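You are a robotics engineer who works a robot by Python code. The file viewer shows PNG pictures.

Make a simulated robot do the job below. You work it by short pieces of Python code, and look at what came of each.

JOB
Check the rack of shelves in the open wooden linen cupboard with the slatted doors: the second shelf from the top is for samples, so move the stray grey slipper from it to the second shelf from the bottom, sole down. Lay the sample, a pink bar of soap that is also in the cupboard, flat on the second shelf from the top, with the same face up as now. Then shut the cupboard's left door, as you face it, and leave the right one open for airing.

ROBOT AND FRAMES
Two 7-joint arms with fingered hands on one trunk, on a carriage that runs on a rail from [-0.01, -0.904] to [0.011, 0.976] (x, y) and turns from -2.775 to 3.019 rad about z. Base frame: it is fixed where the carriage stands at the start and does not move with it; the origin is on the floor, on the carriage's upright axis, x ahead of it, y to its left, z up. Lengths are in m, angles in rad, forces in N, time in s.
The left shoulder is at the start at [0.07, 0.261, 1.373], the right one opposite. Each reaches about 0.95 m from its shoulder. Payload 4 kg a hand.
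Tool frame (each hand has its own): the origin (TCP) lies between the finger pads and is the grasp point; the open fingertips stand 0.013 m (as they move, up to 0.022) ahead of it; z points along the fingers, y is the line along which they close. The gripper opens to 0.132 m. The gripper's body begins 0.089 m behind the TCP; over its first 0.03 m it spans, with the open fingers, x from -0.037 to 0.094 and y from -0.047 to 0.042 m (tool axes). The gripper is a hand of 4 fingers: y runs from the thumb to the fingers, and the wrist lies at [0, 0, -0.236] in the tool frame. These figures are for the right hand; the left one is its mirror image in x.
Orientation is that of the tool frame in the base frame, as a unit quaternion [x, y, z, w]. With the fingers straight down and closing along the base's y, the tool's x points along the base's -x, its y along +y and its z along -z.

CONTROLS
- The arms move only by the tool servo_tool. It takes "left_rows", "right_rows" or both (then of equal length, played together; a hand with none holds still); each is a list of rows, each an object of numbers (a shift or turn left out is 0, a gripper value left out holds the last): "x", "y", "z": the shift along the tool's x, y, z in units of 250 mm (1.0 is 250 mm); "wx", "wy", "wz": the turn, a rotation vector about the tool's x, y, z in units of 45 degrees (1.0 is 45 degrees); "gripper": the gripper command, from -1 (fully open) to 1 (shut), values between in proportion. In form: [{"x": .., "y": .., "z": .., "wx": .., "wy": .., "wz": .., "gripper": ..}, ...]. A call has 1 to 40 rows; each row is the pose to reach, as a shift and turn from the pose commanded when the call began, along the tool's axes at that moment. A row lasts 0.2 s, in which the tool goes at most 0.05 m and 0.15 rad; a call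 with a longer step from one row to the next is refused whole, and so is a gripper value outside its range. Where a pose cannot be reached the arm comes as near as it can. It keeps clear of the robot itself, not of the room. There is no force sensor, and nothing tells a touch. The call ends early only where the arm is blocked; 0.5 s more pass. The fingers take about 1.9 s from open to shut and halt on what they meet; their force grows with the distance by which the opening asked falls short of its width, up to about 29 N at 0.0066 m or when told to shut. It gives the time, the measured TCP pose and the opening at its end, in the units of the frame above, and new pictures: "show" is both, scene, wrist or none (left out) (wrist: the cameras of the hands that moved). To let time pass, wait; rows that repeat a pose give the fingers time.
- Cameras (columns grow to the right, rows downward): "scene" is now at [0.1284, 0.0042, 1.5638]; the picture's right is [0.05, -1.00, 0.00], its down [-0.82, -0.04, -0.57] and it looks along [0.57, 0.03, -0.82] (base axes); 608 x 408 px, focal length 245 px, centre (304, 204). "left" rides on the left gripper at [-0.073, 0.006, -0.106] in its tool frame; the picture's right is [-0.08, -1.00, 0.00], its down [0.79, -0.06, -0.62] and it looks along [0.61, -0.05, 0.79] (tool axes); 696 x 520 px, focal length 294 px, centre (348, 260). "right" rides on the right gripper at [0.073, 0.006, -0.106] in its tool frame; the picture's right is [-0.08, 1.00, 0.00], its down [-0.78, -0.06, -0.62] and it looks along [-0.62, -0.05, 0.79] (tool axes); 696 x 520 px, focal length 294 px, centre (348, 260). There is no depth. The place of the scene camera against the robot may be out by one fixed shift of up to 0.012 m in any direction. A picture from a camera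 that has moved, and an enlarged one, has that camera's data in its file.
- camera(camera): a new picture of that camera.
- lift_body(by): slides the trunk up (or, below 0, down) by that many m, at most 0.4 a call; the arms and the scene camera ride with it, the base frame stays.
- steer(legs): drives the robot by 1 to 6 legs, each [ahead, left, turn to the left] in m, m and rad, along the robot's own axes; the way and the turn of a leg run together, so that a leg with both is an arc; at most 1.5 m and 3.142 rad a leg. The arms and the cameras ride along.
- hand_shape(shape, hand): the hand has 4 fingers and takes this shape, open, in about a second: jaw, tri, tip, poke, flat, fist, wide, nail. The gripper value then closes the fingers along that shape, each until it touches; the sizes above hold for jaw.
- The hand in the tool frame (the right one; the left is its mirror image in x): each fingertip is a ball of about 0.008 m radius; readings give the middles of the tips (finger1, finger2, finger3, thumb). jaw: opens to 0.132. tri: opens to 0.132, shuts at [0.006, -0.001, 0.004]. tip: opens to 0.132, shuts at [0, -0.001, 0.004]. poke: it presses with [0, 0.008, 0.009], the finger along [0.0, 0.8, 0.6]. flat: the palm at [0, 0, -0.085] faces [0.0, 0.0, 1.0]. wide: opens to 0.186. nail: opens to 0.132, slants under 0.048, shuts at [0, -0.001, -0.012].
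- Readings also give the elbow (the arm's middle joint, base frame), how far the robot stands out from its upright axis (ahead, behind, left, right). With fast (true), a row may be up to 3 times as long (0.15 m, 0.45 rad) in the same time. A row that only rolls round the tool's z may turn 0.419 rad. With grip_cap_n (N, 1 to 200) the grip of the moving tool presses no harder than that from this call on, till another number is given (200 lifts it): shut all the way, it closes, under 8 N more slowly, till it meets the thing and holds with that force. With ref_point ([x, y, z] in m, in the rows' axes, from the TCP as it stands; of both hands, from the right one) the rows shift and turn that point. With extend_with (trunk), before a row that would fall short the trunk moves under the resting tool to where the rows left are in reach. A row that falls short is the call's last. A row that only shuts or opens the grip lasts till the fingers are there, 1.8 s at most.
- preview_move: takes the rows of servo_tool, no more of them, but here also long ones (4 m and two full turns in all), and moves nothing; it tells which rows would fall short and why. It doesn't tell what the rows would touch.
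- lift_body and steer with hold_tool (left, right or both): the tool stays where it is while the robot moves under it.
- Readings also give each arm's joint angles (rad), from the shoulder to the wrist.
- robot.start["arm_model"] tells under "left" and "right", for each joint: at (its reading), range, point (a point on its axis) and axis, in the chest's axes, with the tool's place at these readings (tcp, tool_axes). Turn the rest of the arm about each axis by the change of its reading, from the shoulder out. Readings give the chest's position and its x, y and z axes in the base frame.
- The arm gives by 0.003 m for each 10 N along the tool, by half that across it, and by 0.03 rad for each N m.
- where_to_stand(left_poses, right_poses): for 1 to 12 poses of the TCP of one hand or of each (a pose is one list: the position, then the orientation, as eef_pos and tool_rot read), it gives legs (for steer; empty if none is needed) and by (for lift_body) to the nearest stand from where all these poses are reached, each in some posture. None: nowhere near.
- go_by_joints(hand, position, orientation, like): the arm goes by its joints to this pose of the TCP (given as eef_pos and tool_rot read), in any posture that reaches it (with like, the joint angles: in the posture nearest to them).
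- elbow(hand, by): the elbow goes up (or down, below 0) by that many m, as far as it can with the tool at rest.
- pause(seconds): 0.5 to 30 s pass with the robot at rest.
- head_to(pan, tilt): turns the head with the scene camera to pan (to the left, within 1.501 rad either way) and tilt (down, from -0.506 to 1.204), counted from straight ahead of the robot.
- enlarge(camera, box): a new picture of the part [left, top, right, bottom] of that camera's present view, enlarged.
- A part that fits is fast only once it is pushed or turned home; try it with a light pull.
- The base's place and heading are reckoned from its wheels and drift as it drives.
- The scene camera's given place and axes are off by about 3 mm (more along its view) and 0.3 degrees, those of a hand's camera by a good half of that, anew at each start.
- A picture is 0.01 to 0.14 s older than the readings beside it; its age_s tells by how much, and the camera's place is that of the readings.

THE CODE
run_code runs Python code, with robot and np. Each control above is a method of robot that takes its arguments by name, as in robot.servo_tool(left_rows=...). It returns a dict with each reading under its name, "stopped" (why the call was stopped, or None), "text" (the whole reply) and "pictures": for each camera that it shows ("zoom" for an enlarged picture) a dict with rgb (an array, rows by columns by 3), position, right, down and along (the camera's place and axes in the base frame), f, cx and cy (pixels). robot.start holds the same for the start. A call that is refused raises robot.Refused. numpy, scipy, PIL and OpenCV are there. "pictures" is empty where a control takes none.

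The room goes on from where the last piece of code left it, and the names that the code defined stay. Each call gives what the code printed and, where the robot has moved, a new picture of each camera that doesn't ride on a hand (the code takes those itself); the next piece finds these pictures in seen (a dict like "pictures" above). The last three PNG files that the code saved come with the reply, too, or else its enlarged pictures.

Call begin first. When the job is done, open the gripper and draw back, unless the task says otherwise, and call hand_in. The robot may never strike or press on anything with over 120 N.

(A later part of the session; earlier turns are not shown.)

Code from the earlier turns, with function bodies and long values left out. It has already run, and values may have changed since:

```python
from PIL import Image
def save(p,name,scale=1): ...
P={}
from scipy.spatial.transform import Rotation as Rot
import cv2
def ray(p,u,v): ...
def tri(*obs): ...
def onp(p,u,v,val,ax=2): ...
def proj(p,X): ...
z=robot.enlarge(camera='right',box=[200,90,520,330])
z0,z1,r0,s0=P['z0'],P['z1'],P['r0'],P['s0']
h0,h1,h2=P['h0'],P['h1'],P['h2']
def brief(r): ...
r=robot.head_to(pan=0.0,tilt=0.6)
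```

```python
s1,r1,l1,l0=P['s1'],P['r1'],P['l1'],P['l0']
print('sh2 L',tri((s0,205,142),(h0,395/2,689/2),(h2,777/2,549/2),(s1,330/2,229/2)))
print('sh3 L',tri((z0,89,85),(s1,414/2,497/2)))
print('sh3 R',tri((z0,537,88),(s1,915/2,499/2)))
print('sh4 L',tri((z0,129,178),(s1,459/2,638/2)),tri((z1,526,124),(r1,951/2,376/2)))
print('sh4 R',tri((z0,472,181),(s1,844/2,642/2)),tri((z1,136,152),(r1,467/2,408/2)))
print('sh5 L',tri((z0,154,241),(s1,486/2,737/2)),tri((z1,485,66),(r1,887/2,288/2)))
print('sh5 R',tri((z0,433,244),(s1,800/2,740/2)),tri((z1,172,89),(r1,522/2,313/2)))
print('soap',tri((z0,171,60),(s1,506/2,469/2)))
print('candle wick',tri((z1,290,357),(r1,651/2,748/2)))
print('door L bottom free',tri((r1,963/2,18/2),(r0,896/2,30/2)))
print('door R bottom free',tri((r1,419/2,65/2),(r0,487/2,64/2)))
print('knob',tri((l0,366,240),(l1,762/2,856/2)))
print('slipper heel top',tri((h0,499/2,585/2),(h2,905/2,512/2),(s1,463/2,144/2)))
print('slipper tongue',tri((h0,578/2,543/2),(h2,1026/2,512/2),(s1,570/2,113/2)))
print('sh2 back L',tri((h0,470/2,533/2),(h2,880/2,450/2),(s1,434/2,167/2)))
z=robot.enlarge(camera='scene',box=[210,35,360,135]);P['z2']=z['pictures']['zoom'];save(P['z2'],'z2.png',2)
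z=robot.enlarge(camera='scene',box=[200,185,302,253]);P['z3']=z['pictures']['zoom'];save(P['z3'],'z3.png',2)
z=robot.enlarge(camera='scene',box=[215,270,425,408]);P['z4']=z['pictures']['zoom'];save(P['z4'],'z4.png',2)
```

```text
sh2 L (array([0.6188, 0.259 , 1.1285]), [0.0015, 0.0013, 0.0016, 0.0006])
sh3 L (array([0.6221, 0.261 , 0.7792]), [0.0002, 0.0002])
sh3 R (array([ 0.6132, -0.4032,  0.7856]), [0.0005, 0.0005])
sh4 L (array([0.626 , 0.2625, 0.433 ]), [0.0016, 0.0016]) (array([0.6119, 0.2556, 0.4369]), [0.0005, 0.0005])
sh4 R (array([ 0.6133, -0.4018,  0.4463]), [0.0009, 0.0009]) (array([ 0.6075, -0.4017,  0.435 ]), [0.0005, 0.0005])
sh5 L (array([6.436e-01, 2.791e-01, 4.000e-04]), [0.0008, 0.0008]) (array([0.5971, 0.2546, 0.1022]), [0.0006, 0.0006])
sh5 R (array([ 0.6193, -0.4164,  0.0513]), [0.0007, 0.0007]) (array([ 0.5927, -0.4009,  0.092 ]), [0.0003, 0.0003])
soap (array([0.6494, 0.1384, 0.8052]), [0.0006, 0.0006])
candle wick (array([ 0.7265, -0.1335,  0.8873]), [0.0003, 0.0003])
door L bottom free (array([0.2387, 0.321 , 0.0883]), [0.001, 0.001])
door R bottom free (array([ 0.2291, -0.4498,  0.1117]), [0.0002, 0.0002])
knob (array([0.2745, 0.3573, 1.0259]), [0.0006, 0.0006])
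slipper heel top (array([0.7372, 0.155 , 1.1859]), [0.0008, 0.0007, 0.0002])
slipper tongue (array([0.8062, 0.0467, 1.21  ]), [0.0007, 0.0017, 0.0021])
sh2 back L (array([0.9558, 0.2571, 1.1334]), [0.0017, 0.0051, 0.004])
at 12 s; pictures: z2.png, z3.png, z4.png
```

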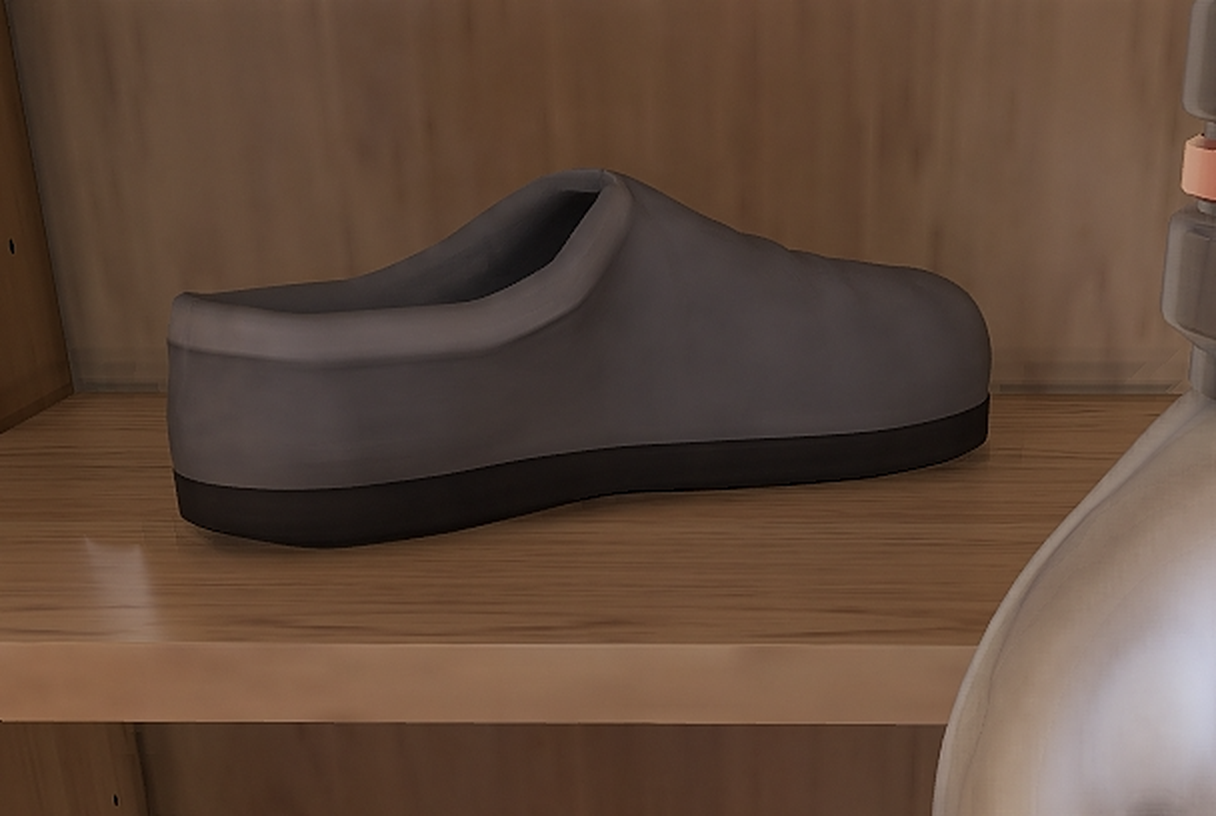

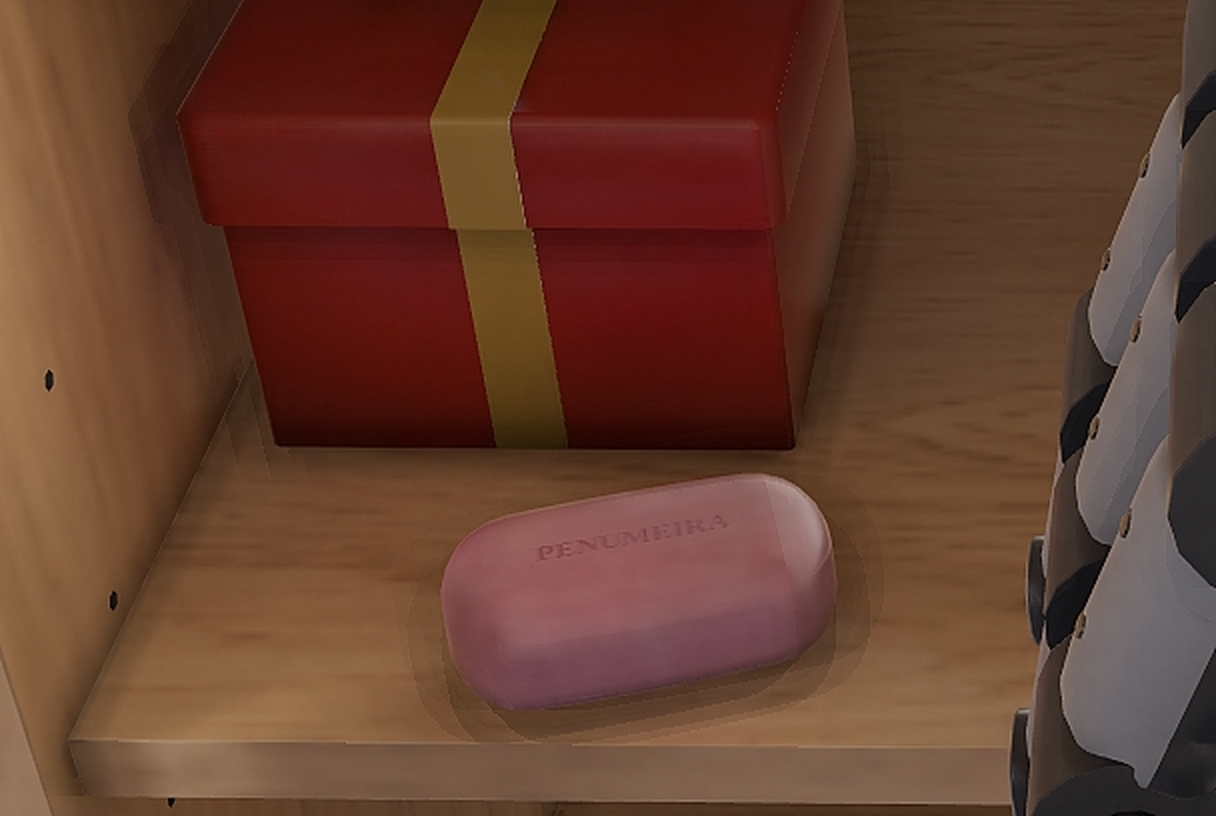

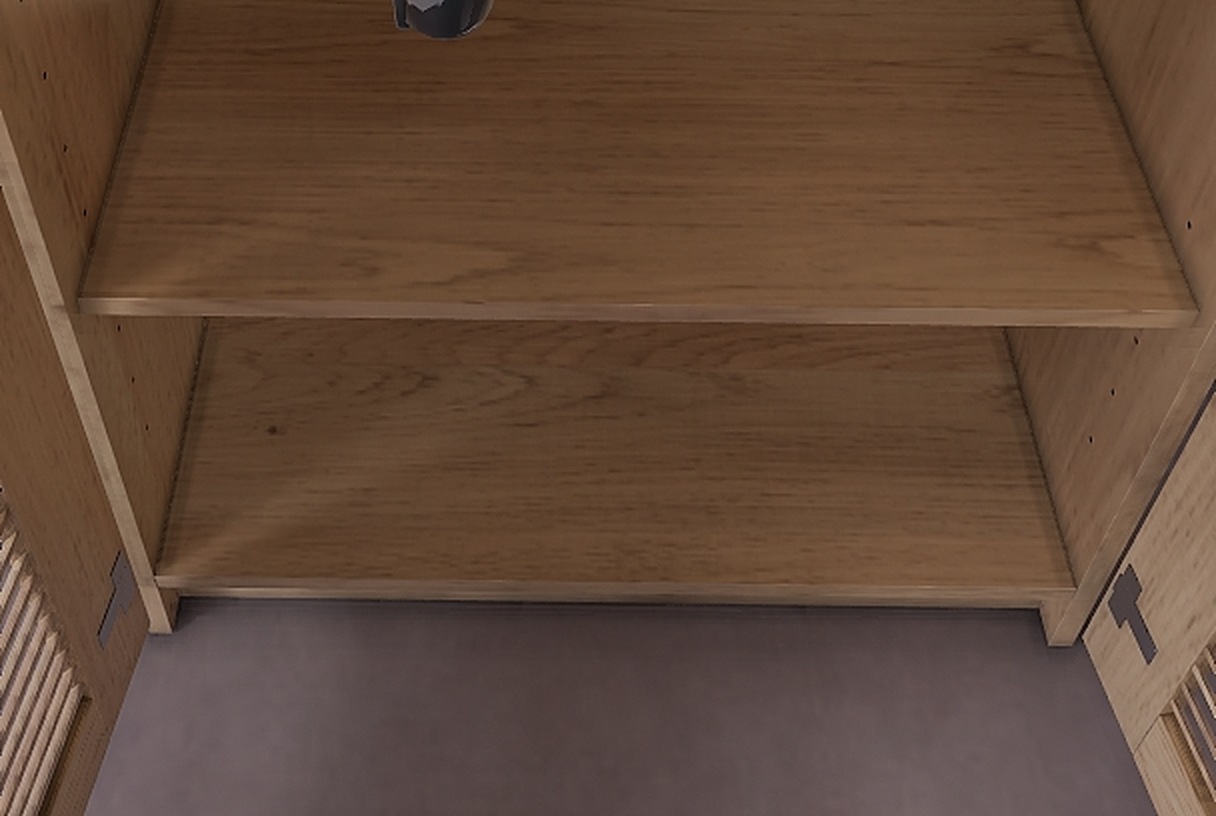

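```python
def topview(p,z,xr,yr,res=0.001,grid=0.05):
    xs=np.arange(xr[1],xr[0],-res);ys=np.arange(yr[1],yr[0],-res)
    X,Y=np.meshgrid(xs,ys,indexing='ij')
    D=np.stack([X,Y,np.full_like(X,z)],-1)-p['position']
    zz=D@p['along'];u=p['cx']+p['f']*(D@p['right'])/zz;v=p['cy']+p['f']*(D@p['down'])/zz
    im=cv2.remap(np.ascontiguousarray(p['rgb']).astype(np.uint8),(u-0.5).astype(np.float32),(v-0.5).astype(np.float32),cv2.INTER_CUBIC)
    im=np.clip(im.astype(float)*1.4,0,255).astype(np.uint8)
    for x in np.arange(np.ceil(xr[0]/grid)*grid,xr[1],grid):
        i=int(round((xr[1]-x)/res));cv2.line(im,(0,i),(im.shape[1],i),(0,255,255),1);cv2.putText(im,'%.2f'%x,(0,i-2),0,0.4,(255,255,0),1)
    for y in np.arange(np.ceil(yr[0]/grid)*grid,yr[1],grid):
        j=int(round((yr[1]-y)/res));cv2.line(im,(j,0),(j,im.shape[0]),(0,255,255),1);cv2.putText(im,'%.2f'%y,(j+2,12),0,0.4,(255,255,0),1)
    return im
a=[topview(P[k],z,(0.6,1.0),(-0.15,0.28),0.0008) for k,z in [('h2',1.127),('r0',1.127),('h2',1.185),('r0',1.185)]]
Image.fromarray(np.vstack([np.hstack(a[:2]),np.hstack(a[2:])])).save('t.png')
a=[topview(P[k],z,(0.58,0.78),(0.04,0.28),0.0004,0.02) for k,z in [('z3',0.78),('z0',0.78),('z3',0.805),('z0',0.805)]]
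Image.fromarray(np.vstack([np.hstack(a[:2]),np.hstack(a[2:])])).save('t2.png')
r=robot.preview_move(right_rows=[{'x':-0.4,'wy':-0.5}]);print(r)
```

```text
{'stopped': None, 'text': 'right hand would fall short: row 1 (row 1: joint 6, 7 at its end (1 is at the shoulder); short by 0.089 m and 0.349 rad; another posture of the arm reaches the last pose; with extend_with the robot looks for a place from which the rows are in reach)\nright fingertips at the last pose, as now bent (base frame): [[0.41, 0.012, 1.051], [0.431, 0.012, 1.06], [0.453, 0.012, 1.069], [0.431, -0.137, 1.061]]', 'right hand would fall short': 'row 1 (row 1: joint 6, 7 at its end (1 is at the shoulder); short by 0.089 m and 0.349 rad; another posture of the arm reaches the last pose; with extend_with the robot looks for a place from which the rows are in reach)', 'right fingertips at the last pose, as now bent (base frame)': [[0.41, 0.012, 1.051], [0.431, 0.012, 1.06], [0.453, 0.012, 1.069], [0.431, -0.137, 1.061]], 'pictures': {}}
at 12 s; pictures: scene, t.png, t2.png
```

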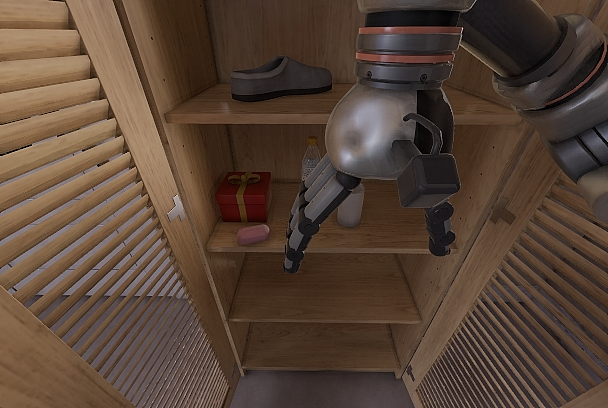

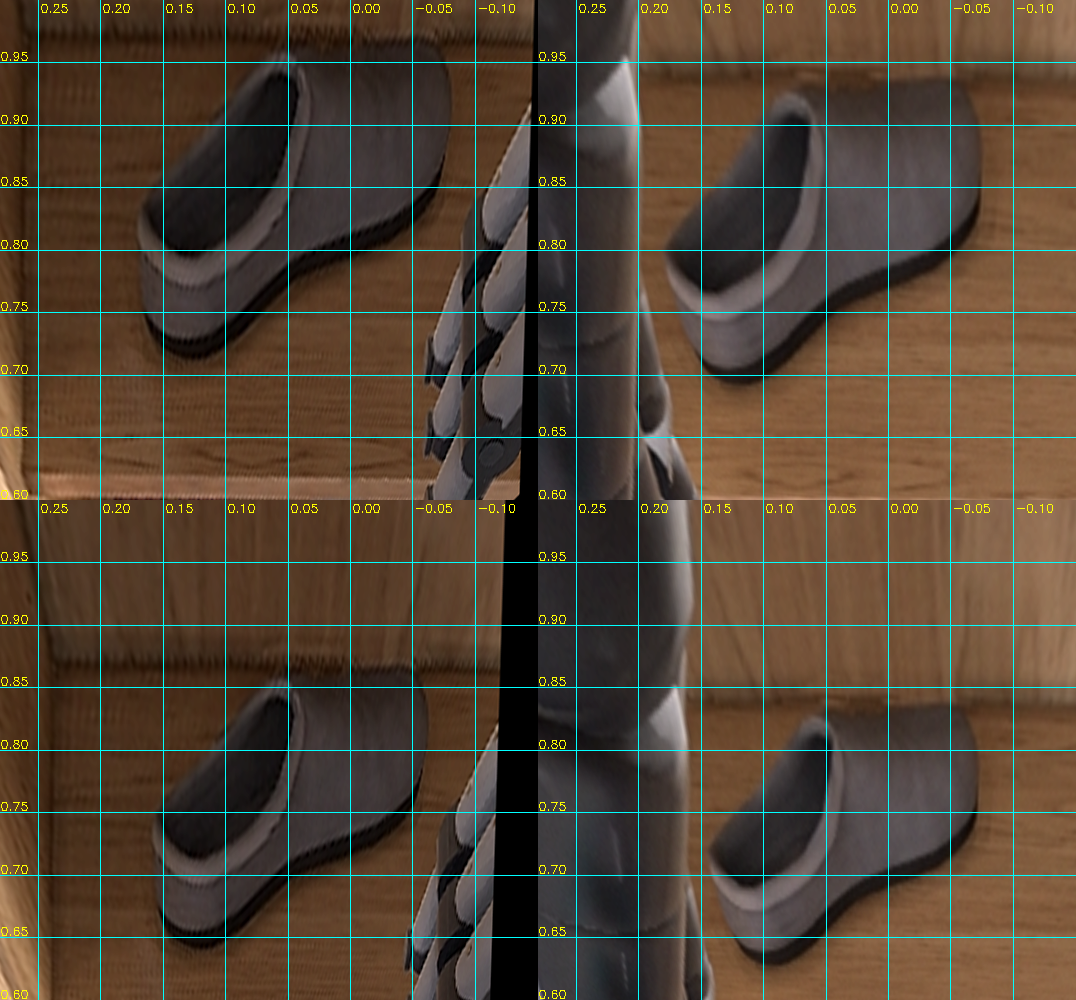

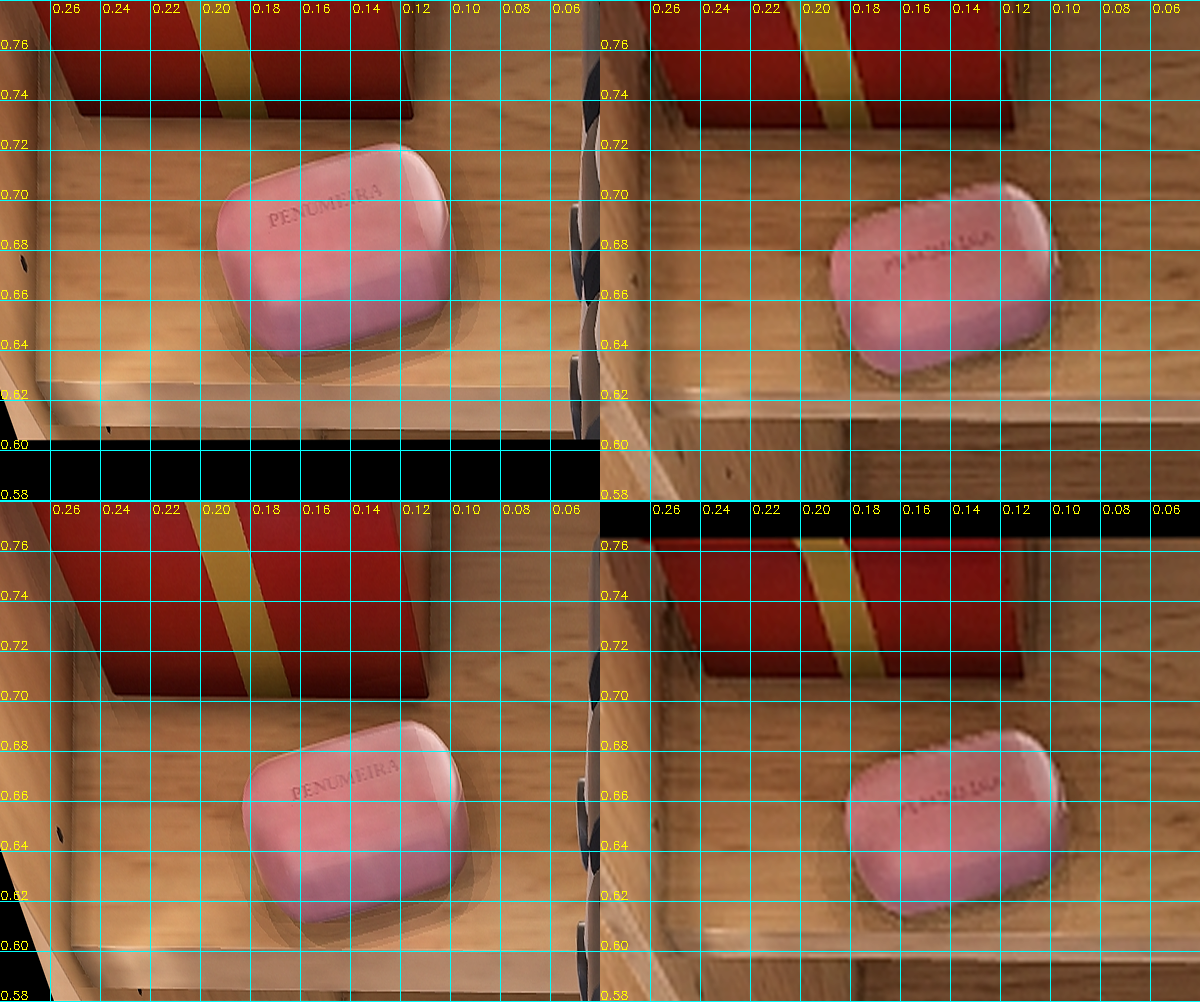

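```python
from scipy.optimize import least_squares
AM=robot.start['arm_model']
def rotm(a,t):
    a=np.asarray(a,float);K=np.array([[0,-a[2],a[1]],[a[2],0,-a[0]],[-a[1],a[0],0]])
    return np.eye(3)+np.sin(t)*K+(1-np.cos(t))*K@K
MD={}
for h in AM:
    m=AM[h];ax=np.array(m['axis']);ax/=np.linalg.norm(ax,axis=1)[:,None]
    U,_,Vt=np.linalg.svd(np.array(m['tool_axes']).T)
    MD[h]=dict(at=np.array(m['at']),rng=np.array(m['range']),pt=np.array(m['point']),ax=ax,tcp=np.array(m['tcp']),R=U@Vt)
def fk(h,q,base):
    # base=(y,theta,z)
    m=MD[h];R=rotm([0,0,1],base[1]);t=np.array([0.0113*base[0],base[0],base[2]]);pts=[];axs=[]
    for i in range(7):
        p=R@m['pt'][i]+t;a=R@m['ax'][i];pts.append(p);axs.append(a)
        Ri=rotm(a,q[i]-m['at'][i]);R=Ri@R;t=Ri@(t-p)+p
    return R@m['tcp']+t,R@m['R'],np.array(pts),np.array(axs)
def spheres(h,q,base,gap=0.132):
    p,R,pts,axs=fk(h,q,base);S=[]
    def seg(a,b,r0,r1,n):
        for s in np.linspace(0,1,n):S.append([*(a+(b-a)*s),r0+(r1-r0)*s])
    seg(pts[1],pts[2],0.08,0.07,2);seg(pts[2],pts[3],0.06,0.065,5);seg(pts[3],pts[4],0.07,0.06,3);seg(pts[4],pts[5],0.05,0.05,4)
    S.append([*pts[5],0.062])
    sx=1 if h=='right' else -1
    loc=[[0,0,-0.19,0.045],[0,0,-0.155,0.04],[0,0,-0.118,0.047],[sx*0.078,0.006,-0.11,0.025]]
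    for x in(-0.023,0.023):
        loc+= [[x,gap/2+0.008,0.005,0.009],[x,gap/2*0.9+0.012,-0.04,0.014],[x,0.04,-0.08,0.016]]
    loc+=[[0,-gap/2-0.01,0.004,0.009],[0,-gap/2*0.9-0.014,-0.04,0.014],[0,-0.04,-0.08,0.016]]
    for l in loc:S.append([*(p+R@np.array(l[:3])),l[3]])
    return np.array(S),p,R,pts
BOX={'wallL':([0.588,0.255,0],[0.96,0.275,1.82],0),'wallR':([0.585,-0.42,0],[0.96,-0.401,1.82],0),'back':([0.94,-0.42,0],[0.97,0.275,1.82],0)}
for z in(0.09,0.435,0.78,1.125,1.47,1.815):BOX['sh%.2f'%z]=([0.605,-0.41,z-0.019],[0.95,0.26,z],0)
BOX['gift']=([0.715,0.105,0.78],[0.87,0.25,0.9],0);BOX['candle']=([0.69,-0.17,0.78],[0.76,-0.10,0.9],0);BOX['bottle']=([0.77,-0.06,0.78],[0.85,0.02,1.02],0)
BOX['bulb']=([0.70,-0.29,1.125],[0.85,-0.17,1.19],0)
DOORS={'doorL':(np.array([0.585,0.283]),np.array([0.245,0.33])),'doorR':(np.array([0.585,-0.428]),np.array([0.235,-0.46]))}
def clear(S,skip=()):
    out={}
    for k,(lo,hi,_) in BOX.items():
        if k in skip:continue
        c=(np.array(lo)+hi)/2;e=(np.array(hi)-lo)/2;d=np.abs(S[:,:3]-c)-e
        out[k]=np.linalg.norm(np.maximum(d,0),axis=1)+np.minimum(d.max(1),0)-S[:,3]
    for k,(a,b) in DOORS.items():
        if k in skip:continue
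        s=np.clip((S[:,:2]-a)@(b-a)/((b-a)@(b-a)),0,1)
        out[k]=np.linalg.norm(S[:,:2]-(a+s[:,None]*(b-a)),axis=1)-0.012-S[:,3]
    return out
def minclear(h,q,base,gap=0.132,skip=(),n=3,arm_only=False):
    S=spheres(h,q,base,gap)[0]
    if arm_only:S=S[:19]
    c=clear(S,skip)
    return sorted([(round(float(v.min()),3),k,int(v.argmin())) for k,v in c.items()])[:n]
def ik(h,p,R,base,q0,w=0.01):
    m=MD[h];q=np.array(q0,float)
    for it in range(60):
        pp,RR,pts,axs=fk(h,q,base)
        e=np.r_[p-pp,0.3*Rot.from_matrix(R@RR.T).as_rotvec()]
        if np.linalg.norm(e)<2e-4:break
        J=np.vstack([np.cross(axs,pp-pts).T,0.3*axs.T])
        act=np.ones(7)
        for _ in range(3):
            Ja=J*act;dq=Ja.T@np.linalg.solve(Ja@Ja.T+1e-4*np.eye(6),e)
            bad=((q<=m['rng'][:,0]+0.031)&(dq<0))|((q>=m['rng'][:,1]-0.031)&(dq>0))
            if not bad.any():break
            act[bad]=0
        dq*=min(1,0.4/max(1e-9,np.abs(dq).max()))
        q=np.clip(q+dq,m['rng'][:,0]+0.03,m['rng'][:,1]-0.03)
    return q,np.linalg.norm(e)
def margin(h,q):
    m=MD[h];return float(np.minimum(q-m['rng'][:,0],m['rng'][:,1]-q).min())
def orient(yaw,pitch,flip=1,roll=0):
    ps,p=np.radians(yaw),np.radians(pitch)
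    z=np.array([np.cos(p)*np.cos(ps),np.cos(p)*np.sin(ps),-np.sin(p)]);y=flip*np.array([np.sin(ps),-np.cos(ps),0])
    return np.column_stack([np.cross(y,z),y,z])@rotm([0,0,1],np.radians(roll))
st=robot.pause(seconds=0.5)
for h in('left','right'):
    print(fk(h,st[h+'_joint angles'],(0,0,st['chest position'][2]))[0],st[h+'_eef_pos'],minclear(h,st[h+'_joint angles'],(0,0,st['chest position'][2])))
rng=np.random.default_rng(0)
import time;t0=time.time()
def sols(h,p,R,base,n=12,**kw):
    out=[]
    for i in range(n):
        m=MD[h];q0=rng.uniform(m['rng'][:,0],m['rng'][:,1])*0.8
        q,e=ik(h,p,R,base,q0)
        if e<1e-3:out.append((minclear(h,q,base,arm_only=True,**kw)[0],round(margin(h,q),2),q.round(2)))
    return sorted(out,key=lambda o:-min(o[0][0],o[1]*0.15))
for base in [(0.1,0.7,1.3),(0.1,0.7,1.15),(0.15,0.5,1.3),(0.0,0.9,1.3),(0.15,0.9,1.3)]:
  for pitch in(55,70):
    o=sols('right',np.array([0.785,0.06,1.16]),orient(-55,pitch),base)
    print(base,pitch,o[:2])
print(time.time()-t0)
```

```text
[0.52795145 0.41360137 1.05500707] [0.5272, 0.4137, 1.0556] [(0.023, 'doorL', 26), (0.075, 'wallL', 26), (0.098, 'sh1.12', 26)]
[ 0.32937604 -0.06243669  1.06392717] [0.3299, -0.0612, 1.0639] [(0.015, 'doorR', 7), (0.111, 'wallR', 7), (0.123, 'sh1.12', 7)]
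(0.1, 0.7, 1.3) 55 [((0.014, 'sh1.47', 7), 0.13, array([ 1.95,  1.01, -2.  ,  1.81,  1.33, -1.88, -2.34])), ((0.022, 'wallL', 14), 0.06, array([ 1.8 ,  1.  , -1.67,  1.42, -2.03,  1.95,  0.37]))]
(0.1, 0.7, 1.3) 70 [((0.007, 'sh1.47', 14), 0.06, array([ 1.63,  1.1 , -1.47,  1.75,  1.35, -1.95, -2.47])), ((0.007, 'sh1.47', 14), 0.03, array([ 1.17, -0.14,  0.78,  1.75,  1.82,  1.98, -1.28]))]
(0.1, 0.7, 1.15) 55 [((0.019, 'sh1.47', 9), 0.18, array([-0.72,  2.36,  0.78,  1.24, -1.59,  1.83,  0.23])), ((0.022, 'wallL', 14), 0.1, array([ 2.37, -0.3 ,  2.08,  1.53,  0.35,  1.  , -0.72]))]
(0.1, 0.7, 1.15) 70 [((0.007, 'sh1.47', 14), 0.04, array([ 2.22,  0.93, -1.91,  1.13, -1.67,  1.97,  0.14])), ((0.007, 'sh1.47', 14), 0.04, array([ 2.21,  0.93, -1.91,  1.13, -1.67,  1.97,  0.14]))]
(0.15, 0.5, 1.3) 55 [((0.022, 'wallL', 14), 0.12, array([ 1.75,  0.79, -1.62,  1.3 , -2.06,  1.89,  0.27])), ((0.022, 'wallL', 14), 0.09, array([ 1.01, -0.2 ,  0.47,  1.69,  1.93,  1.91, -1.14]))]
(0.15, 0.5, 1.3) 70 [((0.007, 'sh1.47', 14), 0.07, array([ 1.28, -0.33,  0.88,  1.61,  1.75,  1.83, -1.26])), ((0.007, 'sh1.47', 14), 0.03, array([ 1.52,  0.82, -1.15,  1.22, -2.12,  1.98,  0.11]))]
(0.0, 0.9, 1.3) 55 [((0.021, 'doorL', 7), 0.17, array([ 1.17, -0.23,  0.85,  1.81,  1.59,  1.68, -1.15])), ((0.013, 'sh1.47', 7), 0.07, array([ 1.99,  1.09, -2.04,  1.81,  1.37, -1.94, -2.24]))]
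(0.0, 0.9, 1.3) 70 [((0.007, 'sh1.47', 14), 0.18, array([ 2.02,  1.18, -1.97,  1.77,  1.5 , -1.82, -2.33])), ((0.007, 'sh1.47', 14), 0.14, array([ 1.89,  1.16, -1.74,  1.35, -1.8 ,  1.87,  0.4 ]))]
(0.15, 0.9, 1.3) 55 [((0.022, 'wallL', 14), 0.08, array([-0.63,  1.72,  0.75,  1.66, -2.01,  1.93,  0.34])), ((0.022, 'wallL', 14), 0.04, array([ 2.31,  1.45, -2.15,  1.66, -2.05,  1.97,  0.32]))]
(0.15, 0.9, 1.3) 70 [((0.007, 'sh1.47', 14), 0.17, array([ 0.04,  1.68,  0.06,  1.96,  1.43, -1.83, -2.51])), ((0.007, 'sh1.47', 14), 0.03, array([-1.12,  1.62,  1.39,  1.55, -1.91,  1.93,  0.21]))]
1.2529525756835938
at 12 s; pictures: scene
```

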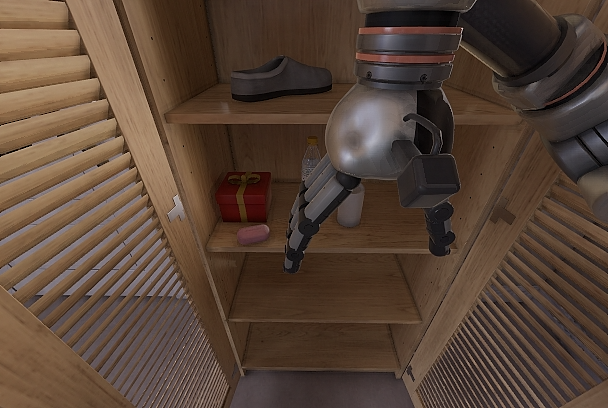

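```python
def sc(h,q,base):
    S=spheres(h,q,base)[0][:14]
    c=clear(S);c=min((float(v.min()),k,int(v.argmin())) for k,v in c.items())
    return c,margin(h,q)
res=[]
t0=time.time()
for h,ths,ys in[('right',[0,0.3,0.6,0.9,1.2],[-0.1,0,0.1,0.2,0.3]),('left',[0,-0.3,-0.6,-0.9],[-0.3,-0.2,-0.1,0])]:
  for th in ths:
    for y in ys:
      for z in(1.1,1.25,1.4):
        base=(y,th,z)
        for flip in(1,-1):
          R=orient(-47,50,flip)
          for i in range(8):
            m=MD[h];q,e=ik(h,np.array([0.785,0.06,1.16]),R,base,rng.uniform(m['rng'][:,0],m['rng'][:,1])*0.8)
            if e<1e-3:
                c,mg=sc(h,q,base);res.append((min(c[0],mg*0.12),h,base,flip,c,mg,q.round(2)))
print(time.time()-t0)
res.sort(key=lambda o:-o[0])
for h in('right','left'):
  for o in [o for o in res if o[1]==h][:14]:print(round(o[0],3),o[1:4],round(o[4][0],3),o[4][1:],round(o[5],2),o[6],fk(h,o[6],o[2])[2][3].round(2))
```

```text
25.511533975601196
0.034 ('right', (0.2, 0, 1.1), -1) 0.034 ('wallL', 13) 0.34 [ 2.13 -0.06 -2.1   0.88  1.65 -1.58  0.03] [ 0.39 -0.01  1.28]
0.034 ('right', (0.2, 0, 1.1), -1) 0.034 ('wallL', 13) 0.36 [ 2.08 -0.04 -1.98  0.88  1.52 -1.64  0.03] [ 0.4  -0.02  1.27]
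0.034 ('right', (0.3, 0.3, 1.4), -1) 0.034 ('wallL', 13) 0.33 [ 1.49  0.87 -1.72  1.73  0.85 -1.68  0.46] [ 0.48 -0.1   1.37]
0.034 ('right', (0.2, 0, 1.4), -1) 0.034 ('wallL', 13) 0.33 [ 1.4   0.11 -1.58  1.14  0.76 -1.67  0.28] [ 0.44 -0.07  1.34]
0.034 ('right', (0.3, 0.6, 1.25), -1) 0.034 ('wallL', 13) 0.47 [-0.37  2.06  0.22  2.02  1.28 -1.53  0.52] [ 0.47 -0.09  1.41]
0.034 ('right', (0.3, 0.6, 1.25), -1) 0.034 ('wallL', 13) 0.35 [-0.47  1.95  0.41  2.02  1.21 -1.66  0.48] [ 0.48 -0.11  1.37]
0.034 ('right', (0.2, 0, 1.25), 1) 0.034 ('wallL', 13) 0.29 [ 1.71  0.08 -1.4   0.78 -2.31  1.72 -0.18] [ 0.44 -0.06  1.31]
0.034 ('right', (0, 1.2, 1.1), 1) 0.034 ('wallL', 13) 0.35 [ 2.59 -0.05  1.84  1.69  0.02  0.85 -0.67] [0.35 0.16 1.41]
0.034 ('right', (0.3, 0.3, 1.4), 1) 0.034 ('wallL', 13) 0.29 [ 1.38  0.84 -1.31  1.43 -2.42  1.72  0.03] [ 0.48 -0.1   1.36]
0.034 ('right', (0.3, 0.3, 1.25), 1) 0.034 ('wallL', 13) 0.29 [ 1.91  0.81 -1.75  1.36 -2.06  1.72 -0.01] [ 0.47 -0.09  1.34]
0.034 ('right', (0.3, 0.9, 1.1), 1) 0.034 ('wallL', 13) 0.31 [ 0.47  2.25 -0.39  1.58 -1.66  1.63 -0.16] [ 0.44 -0.05  1.31]
0.034 ('right', (0.2, 0, 1.1), 1) 0.034 ('wallL', 13) 0.29 [ 2.06 -0.12 -1.99  0.34 -1.63  1.62 -0.43] [0.4  0.01 1.26]
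0.033 ('right', (0.3, 0.6, 1.4), -1) 0.034 ('wallL', 13) 0.27 [ 1.23  1.37 -1.46  2.    0.8  -1.73  0.49] [ 0.49 -0.12  1.37]
0.032 ('right', (0, 0.3, 1.25), 1) 0.034 ('wallL', 13) 0.27 [ 1.82  0.01 -1.74  0.59 -2.    1.74  0.02] [ 0.48 -0.1   1.34]
0.034 ('left', (-0.3, 0, 1.1), -1) 0.034 ('wallL', 13) 0.54 [ 2.12  0.59 -1.92  0.82  2.32 -1.29  0.95] [0.35 0.14 1.26]
0.034 ('left', (-0.3, 0, 1.25), -1) 0.034 ('wallL', 13) 0.43 [ 1.28  0.61 -0.57  1.2   1.29 -1.57  1.11] [0.38 0.16 1.18]
0.034 ('left', (-0.3, -0.6, 1.4), -1) 0.034 ('wallL', 13) 0.38 [-0.03  0.92  0.94  1.28 -1.96  1.63 -2.51] [0.39 0.13 1.19]
0.034 ('left', (-0.3, -0.9, 1.4), -1) 0.034 ('wallL', 13) 0.41 [-0.74  0.78  1.47  1.67  1.43 -1.54  0.94] [0.37 0.11 1.22]
0.034 ('left', (-0.3, -0.9, 1.4), -1) 0.034 ('wallL', 13) 0.35 [-0.8   0.78  1.47  1.67  1.47 -1.49  0.95] [0.36 0.12 1.23]
0.034 ('left', (-0.3, 0, 1.25), -1) 0.034 ('wallL', 13) 0.28 [ 1.71 -0.12  1.4   0.79 -0.83 -1.71  0.2 ] [ 0.44 -0.05  1.31]
0.034 ('left', (-0.3, 0, 1.25), -1) 0.034 ('wallL', 13) 0.33 [ 1.9  -0.07  1.94  0.75 -1.35 -1.5   0.12] [ 0.42 -0.04  1.36]
0.034 ('left', (-0.1, -0.6, 1.25), 1) 0.034 ('wallL', 13) 0.32 [ 1.92 -0.07  1.71  1.98  1.89  1.69 -0.54] [ 0.5  -0.12  1.37]
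0.034 ('left', (-0.3, 0, 1.25), -1) 0.034 ('wallL', 13) 0.35 [ 1.94 -0.06  2.05  0.74 -1.46 -1.46  0.11] [ 0.42 -0.03  1.37]
0.034 ('left', (-0.3, -0.6, 1.1), 1) 0.034 ('wallL', 13) 0.3 [ 2.38  0.39  1.54  1.46  1.42  1.7  -0.46] [ 0.49 -0.11  1.34]
0.034 ('left', (-0.3, 0, 1.25), 1) 0.034 ('wallL', 13) 0.33 [ 1.23  0.51 -0.38  1.18  1.13 -1.68 -2.07] [0.39 0.13 1.17]
0.034 ('left', (-0.3, 0, 1.1), 1) 0.034 ('wallL', 13) 0.29 [ 1.7   0.46 -0.35  0.4  -2.18  1.71  0.63] [0.4  0.12 1.17]
0.034 ('left', (-0.3, -0.9, 1.25), 1) 0.034 ('wallL', 13) 0.36 [ 1.96  2.21 -1.3   1.65  1.71 -1.55 -2.05] [0.38 0.15 1.18]
0.034 ('left', (-0.3, -0.3, 1.25), 1) 0.034 ('wallL', 13) 0.32 [ 0.87  0.99 -0.1   1.53  1.32 -1.69 -1.93] [0.4  0.17 1.14]
at 12 s; pictures: none, as the robot has not moved
```

```python
from scipy.spatial.transform import Slerp
print('disc',tri((r0,720/2,27/2),(r1,725/2,15/2)),onp(r1,725/2,15/2,0.1),onp(r0,720/2,27/2,0.1))
ST={}
def upd(r):
    ST.update({k:v for k,v in r.items() if k not in('pictures','text')});return r
upd(st)
def pose(h):return np.array(ST[h+'_eef_pos']),Rot.from_quat(ST[h+'_tool_rot']).as_matrix()
def curbase():
    ax=np.array(ST['chest axes']);return (ST['chest position'][1],float(np.arctan2(ax[0][1],ax[0][0])),ST['chest position'][2])
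def interp(p0,R0,W,ds=0.02,da=0.08):
    out=[]
    for p1,R1 in W:
        p1=np.array(p1,float);rv=Rot.from_matrix(R0.T@R1).as_rotvec()
        n=int(max(1,np.ceil(np.linalg.norm(p1-p0)/ds),np.ceil(np.linalg.norm(rv)/da)))
        for i in range(1,n+1):out.append((p0+(p1-p0)*i/n,R0@Rot.from_rotvec(rv*i/n).as_matrix()))
        p0,R0=p1,R1
    return out
def sim(h,W,base=None,q=None,gap=0.132,verbose=True,skip=()):
    base=base or curbase();q=np.array(ST[h+'_joint angles'] if q is None else q)
    p0,R0=fk(h,q,base)[:2];log=[]
    for w in W:
        wc=(9,);wm=9;we=0
        for p,R in interp(p0,R0,[w]):
            q,e=ik(h,p,R,base,q);c=minclear(h,q,base,gap,skip,arm_only=False)[0];wc=min(wc,c);wm=min(wm,margin(h,q));we=max(we,e)
        p0,R0=np.array(w[0],float),w[1];log.append((wc,round(wm,2),round(we,3),q.round(2),fk(h,q,base)[2][3].round(2)))
        if verbose:print('  ',*log[-1])
    return log
def status(h):
    p,R=pose(h);z=R[:,2]
    print(h,'t',ST['time'],'stopped',ST['stopped'],'p',p,'yaw/pitch',np.degrees([np.arctan2(z[1],z[0]),np.arcsin(-z[2])]).round(1),'y',R[:,1].round(2),'gap',ST[h+'_finger_gap'],'q',ST[h+'_joint angles'],'elbow',ST[h+'_elbow'],'chest',np.round(curbase(),3),minclear(h,ST[h+'_joint angles'],curbase(),ST[h+'_finger_gap']))
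def rows_for(h,W,ds=0.02,da=0.08,grip=None):
    p0,R0=pose(h);rows=[]
    for p,R in interp(p0,R0,W,ds,da):
        d=R0.T@(p-p0)/0.25;w=Rot.from_matrix(R0.T@R).as_rotvec()/(np.pi/4)
        row=dict(zip(['x','y','z','wx','wy','wz'],map(float,np.r_[d,w])))
        if grip is not None:row['gripper']=grip
        rows.append(row)
    return rows
def go(h,W,ds=0.02,da=0.08,grip=None,quiet=False,**kw):
    rows=rows_for(h,W,ds,da,grip);assert len(rows)<=40,len(rows)
    r=upd(robot.servo_tool(**{h+'_rows':rows},**kw))
    extra={k:v for k,v in r.items() if k not in robot.start and k!='pictures'}
    if extra:print(extra)
    if not quiet:status(h)
    return r
def grip(h,g,n=1,**kw):
    r=upd(robot.servo_tool(**{h+'_rows':[{'gripper':g}]*n},**kw));status(h);print(r[h+'_fingertips']);return r
def cam(c,name,scale=1):
    p=robot.camera(camera=c)['pictures'][c];P[name]=p;save(p,name+'.png',scale);return p
G=([0.785,0.06,1.165],orient(-44,52))
Wt=[([0.785,0.06,1.18],orient(-44,50)),([0.70,0.0,1.19],orient(-40,48)),([0.58,-0.08,1.19],orient(-40,48)),([0.46,-0.14,1.19],orient(-44,50))]
for base in [(0.2,0,1.25),(0.2,0.15,1.25),(0.2,0.15,1.12),(0.2,0.3,1.12),(0.2,0.15,1.4)]:
    q,e=ik('right',np.array(G[0]),G[1],base,[1.75,0.3,-1.5,1.0,-2.2,1.7,-0.1]);print(base,q.round(2),round(e,4));sim('right',Wt,base,q)
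```

```text
disc (array([ 0.2045, -0.0049, -0.0254]), [0.0023, 0.0023]) [ 0.2089 -0.0121  0.1   ] [ 0.2098 -0.0074  0.1   ]
(0.2, 0, 1.25) [ 1.75  0.1  -1.47  0.78 -2.19  1.67 -0.21] 0.0
   (0.027, 'sh1.12', 19) 0.32 0.0 [ 1.77  0.1  -1.48  0.8  -2.2   1.68 -0.21] [ 0.44 -0.07  1.33]
   (0.025, 'sh1.47', 14) 0.2 0.0 [ 1.81  0.42 -1.49  1.4  -2.13  1.81 -0.05] [ 0.41 -0.19  1.34]
   (0.033, 'sh1.47', 14) 0.07 0.0 [ 1.84  0.75 -1.47  1.91 -2.03  1.94  0.1 ] [ 0.35 -0.29  1.33]
   (0.016, 'doorR', 7) 0.03 0.0 [ 2.04  1.   -1.58  2.25 -1.8   1.98  0.28] [ 0.28 -0.36  1.35]
(0.2, 0.15, 1.25) [ 1.76  0.37 -1.5   1.05 -2.16  1.76 -0.1 ] 0.0
   (0.027, 'sh1.12', 19) 0.23 0.0 [ 1.78  0.36 -1.51  1.05 -2.18  1.77 -0.1 ] [ 0.47 -0.1   1.33]
   (0.025, 'sh1.47', 14) 0.13 0.0 [ 1.83  0.65 -1.51  1.56 -2.12  1.88  0.02] [ 0.44 -0.2   1.33]
   (0.033, 'sh1.47', 14) 0.03 0.0 [ 1.92  0.96 -1.53  2.03 -1.98  1.98  0.16] [ 0.38 -0.3   1.33]
   (0.013, 'doorR', 7) 0.03 0.0 [ 2.32  1.19 -1.84  2.35 -1.74  1.98  0.32] [ 0.29 -0.36  1.36]
(0.2, 0.15, 1.12) [ 1.94  0.28 -1.45  0.82 -2.14  1.85 -0.3 ] 0.0
   (0.027, 'sh1.12', 19) 0.16 0.0 [ 1.97  0.27 -1.46  0.82 -2.16  1.85 -0.31] [ 0.45 -0.06  1.26]
   (0.025, 'sh1.47', 14) 0.03 0.0 [ 2.02  0.58 -1.46  1.37 -2.05  1.98 -0.18] [ 0.43 -0.18  1.27]
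   (0.033, 'sh1.47', 14) 0.03 0.0 [ 2.31  0.88 -1.71  1.82 -1.77  1.98 -0.01] [ 0.34 -0.28  1.29]
   (0.035, 'doorR', 7) 0.03 0.0 [ 2.8   1.05 -2.07  2.1  -1.51  1.98  0.1 ] [ 0.24 -0.34  1.31]
(0.2, 0.3, 1.12) [ 1.96  0.54 -1.48  1.06 -2.12  1.94 -0.21] 0.0
   (0.027, 'sh1.12', 19) 0.06 0.0 [ 1.99  0.52 -1.49  1.05 -2.14  1.94 -0.23] [ 0.49 -0.09  1.26]
   (0.025, 'sh1.47', 14) 0.03 0.0 [ 2.17  0.79 -1.65  1.51 -1.94  1.98 -0.1 ] [ 0.44 -0.19  1.28]
   (0.033, 'sh1.47', 14) 0.03 0.0 [ 2.61  1.03 -2.    1.92 -1.7   1.98  0.02] [ 0.35 -0.29  1.3 ]
   (0.053, 'sh1.12', 25) 0.03 0.056 [ 2.94  1.08 -2.27  2.16 -1.5   1.98  0.21] [ 0.3  -0.31  1.31]
(0.2, 0.15, 1.4) [ 1.55  0.38 -1.56  1.09 -2.25  1.6   0.05] 0.0
   (-0.001, 'sh1.47', 9) 0.38 0.0 [ 1.58  0.38 -1.57  1.11 -2.26  1.63  0.06] [ 0.48 -0.1   1.4 ]
   (0.002, 'sh1.47', 9) 0.28 0.0 [ 1.61  0.66 -1.61  1.63 -2.25  1.72  0.2 ] [ 0.45 -0.2   1.41]
   (0.033, 'sh1.47', 14) 0.18 0.0 [ 1.64  0.97 -1.63  2.12 -2.23  1.83  0.34] [ 0.39 -0.3   1.41]
   (0.008, 'doorR', 7) 0.04 0.0 [ 1.65  1.24 -1.63  2.47 -2.15  1.92  0.47] [ 0.31 -0.36  1.41]
at 12 s; pictures: none, as the robot has not moved
```

```python
r=upd(robot.steer(legs=[[0,0.1,0]]));brief(r);print(r['chest axes'])
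status('right');status('left')
p,R=pose('right')
W=[(p+[0.03,0,0],R@rotm([0,0,1],1.5)),(p+[0.06,-0.02,0],R@rotm([0,0,1],2.9))]
sim('right',W+[([0.47,-0.02,1.0],orient(-15,45))])
```

```text
stopped None; time 14.0; left_eef_pos [0.5298, 0.5127, 1.056]; left_tool_rot [0.0, 1.0, -0.001, 0.0]; left_finger_gap 0.1322; left_elbow [0.2112, 0.6042, 1.2712]; left_joint angles [-0.41, 2.388, 0.4, 1.391, -0.824, 1.569, -1.412]; right_eef_pos [0.3299, 0.0384, 1.0653]; right_tool_rot [0.002, 1.0, 0.0, 0.0]; right_finger_gap 0.132; right_elbow [0.4132, -0.2501, 1.1489]; right_joint angles [1.873, 0.304, -1.086, 1.854, -1.089, 2.007, -2.978]; robot x, y, heading [-0.0015, 0.0999, -0.0]; chest position [0.0011, 0.1014, 1.0249]; trunk travel left (down, up) [-0.503, 0.437]; 
[[1.0, -0.0012, 0.0], [0.0012, 1.0, -0.0009], [0.0, 0.0009, 1.0]]
code10:31: RuntimeWarning: invalid value encountered in arcsin
  print(h,'t',ST['time'],'stopped',ST['stopped'],'p',p,'yaw/pitch',np.degrees([np.arctan2(z[1],z[0]),np.arcsin(-z[2])]).round(1),'y',R[:,1].round(2),'gap',ST[h+'_finger_gap'],'q',ST[h+'_joint angles'],'elbow',ST[h+'_elbow'],'chest',np.round(curbase(),3),minclear(h,ST[h+'_joint angles'],curbase(),ST[h+'_finger_gap']))
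right t 14.0 stopped None p [0.3299 0.0384 1.0653] yaw/pitch [ 0. nan] y [0. 1. 0.] gap 0.132 q [1.873, 0.304, -1.086, 1.854, -1.089, 2.007, -2.978] elbow [0.4132, -0.2501, 1.1489] chest [ 1.010e-01 -1.000e-03  1.025e+00] [(0.116, 'doorR', 7), (0.123, 'sh1.12', 7), (0.161, 'wallR', 7)]
left t 14.0 stopped None p [0.5298 0.5127 1.056 ] yaw/pitch [-90.   89.9] y [ 0.  1. -0.] gap 0.1322 q [-0.41, 2.388, 0.4, 1.391, -0.824, 1.569, -1.412] elbow [0.2112, 0.6042, 1.2712] chest [ 1.010e-01 -1.000e-03  1.025e+00] [(0.085, 'doorL', 0), (0.162, 'wallL', 26), (0.183, 'sh1.12', 26)]
   (0.084, 'doorR', 7) 0.03 0.0 [ 2.09  0.41 -1.39  1.79 -1.    1.81 -1.71] [ 0.37 -0.28  1.21]
   (0.063, 'doorR', 7) 0.2 0.0 [ 2.28  0.48 -1.67  1.76 -0.91  1.68 -0.53] [ 0.33 -0.31  1.25]
   (0.051, 'doorR', 7) 0.36 0.0 [ 2.45  0.42 -1.89  2.15 -1.61  1.47  0.33] [ 0.3  -0.28  1.29]
at 14 s; pictures: scene
```

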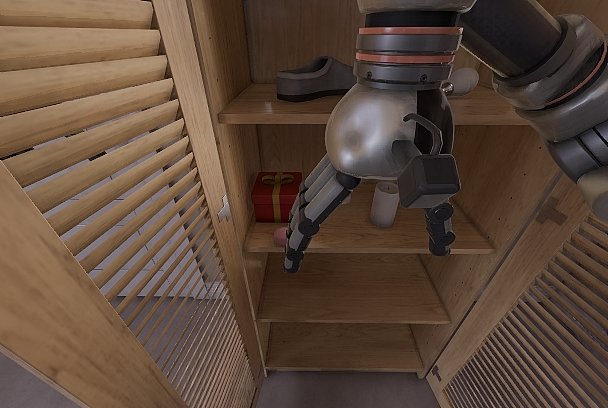

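```python
def status(h):
    p,R=pose(h);z=R[:,2]
    print(h,'t',ST['time'],'stopped',ST['stopped'],'p',p,'yaw/pitch',np.degrees([np.arctan2(z[1],z[0]),np.arcsin(np.clip(-z[2],-1,1))]).round(1),'y',R[:,1].round(2),'gap',ST[h+'_finger_gap'],'q',ST[h+'_joint angles'],'elbow',ST[h+'_elbow'],'chest',np.round(curbase(),3),minclear(h,ST[h+'_joint angles'],curbase(),ST[h+'_finger_gap']))
np.set_printoptions(suppress=True,precision=4)
p,R=pose('right')
W=[(p+[0.04,0.01,0],R@rotm([0,0,1],1.5)),(p+[0.07,0.02,0],R@rotm([0,0,1],2.9))]
r=go('right',W,da=0.12)
```

```text
{"right joints allow a turn about the tool's z of": [4.189, -2.618]}
right t 19.5 stopped None p [0.4011 0.0566 1.0656] yaw/pitch [ 0. 90.] y [ 0.23 -0.97  0.  ] gap 0.132 q [2.388, 0.365, -1.836, 1.679, -0.817, 1.567, -0.599] elbow [0.3218, -0.2693, 1.2782] chest [ 0.101 -0.001  1.024] [(0.104, 'doorR', 7), (0.111, 'sh1.12', 18), (0.153, 'doorL', 26)]
at 19 s; pictures: scene
```

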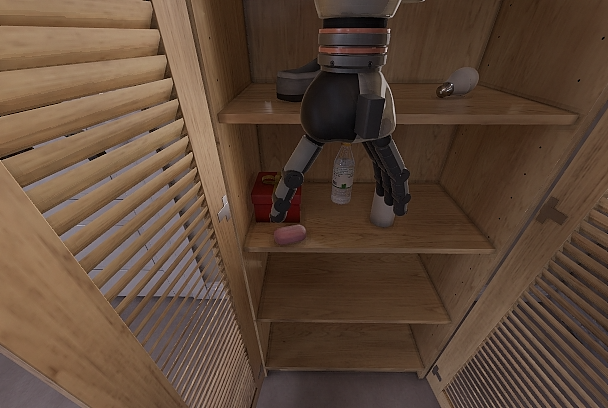

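```python
W=[([0.50,-0.05,1.06],orient(-10,45))]
sim('right',W)
r=go('right',W)
r=upd(robot.steer(legs=[[0,0.1,0]]));status('right');status('left')
cam('right','r2',2);P['s2']=r['pictures']['scene']
```

```text
(0.048, 'doorR', 7) 0.33 0.0 [ 2.64  0.54 -2.04  2.06 -1.5   1.3  -0.  ] [ 0.24 -0.33  1.31]
{"right joints allow a turn about the tool's z of": [2.967, -2.967]}
right t 22.3 stopped None p [ 0.4991 -0.0502  1.058 ] yaw/pitch [-9.3 45. ] y [-0.17 -0.99 -0.  ] gap 0.132 q [2.63, 0.548, -2.028, 2.066, -1.51, 1.302, 0.002] elbow [0.2465, -0.3325, 1.3082] chest [ 0.099 -0.001  1.026] [(0.044, 'doorR', 7), (0.095, 'sh1.12', 25), (0.197, 'bulb', 22)]
right t 24.0 stopped None p [0.5021 0.054  1.0589] yaw/pitch [-9.3 45.2] y [-0.16 -0.99 -0.  ] gap 0.132 q [2.63, 0.548, -2.028, 2.066, -1.51, 1.302, 0.002] elbow [0.2487, -0.2292, 1.3086] chest [0.203 0.    1.026] [(0.094, 'sh1.12', 25), (0.137, 'wallL', 25), (0.138, 'doorL', 26)]
left t 24.0 stopped None p [0.5307 0.6162 1.0565] yaw/pitch [-44.9  89.8] y [-0.  1. -0.] gap 0.1322 q [-0.41, 2.388, 0.4, 1.393, -0.824, 1.567, -1.412] elbow [0.2127, 0.712, 1.2709] chest [0.203 0.    1.026] [(0.127, 'doorL', 0), (0.26, 'wallL', 26), (0.279, 'sh1.12', 26)]
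at 24 s; pictures: scene, r2.png
```

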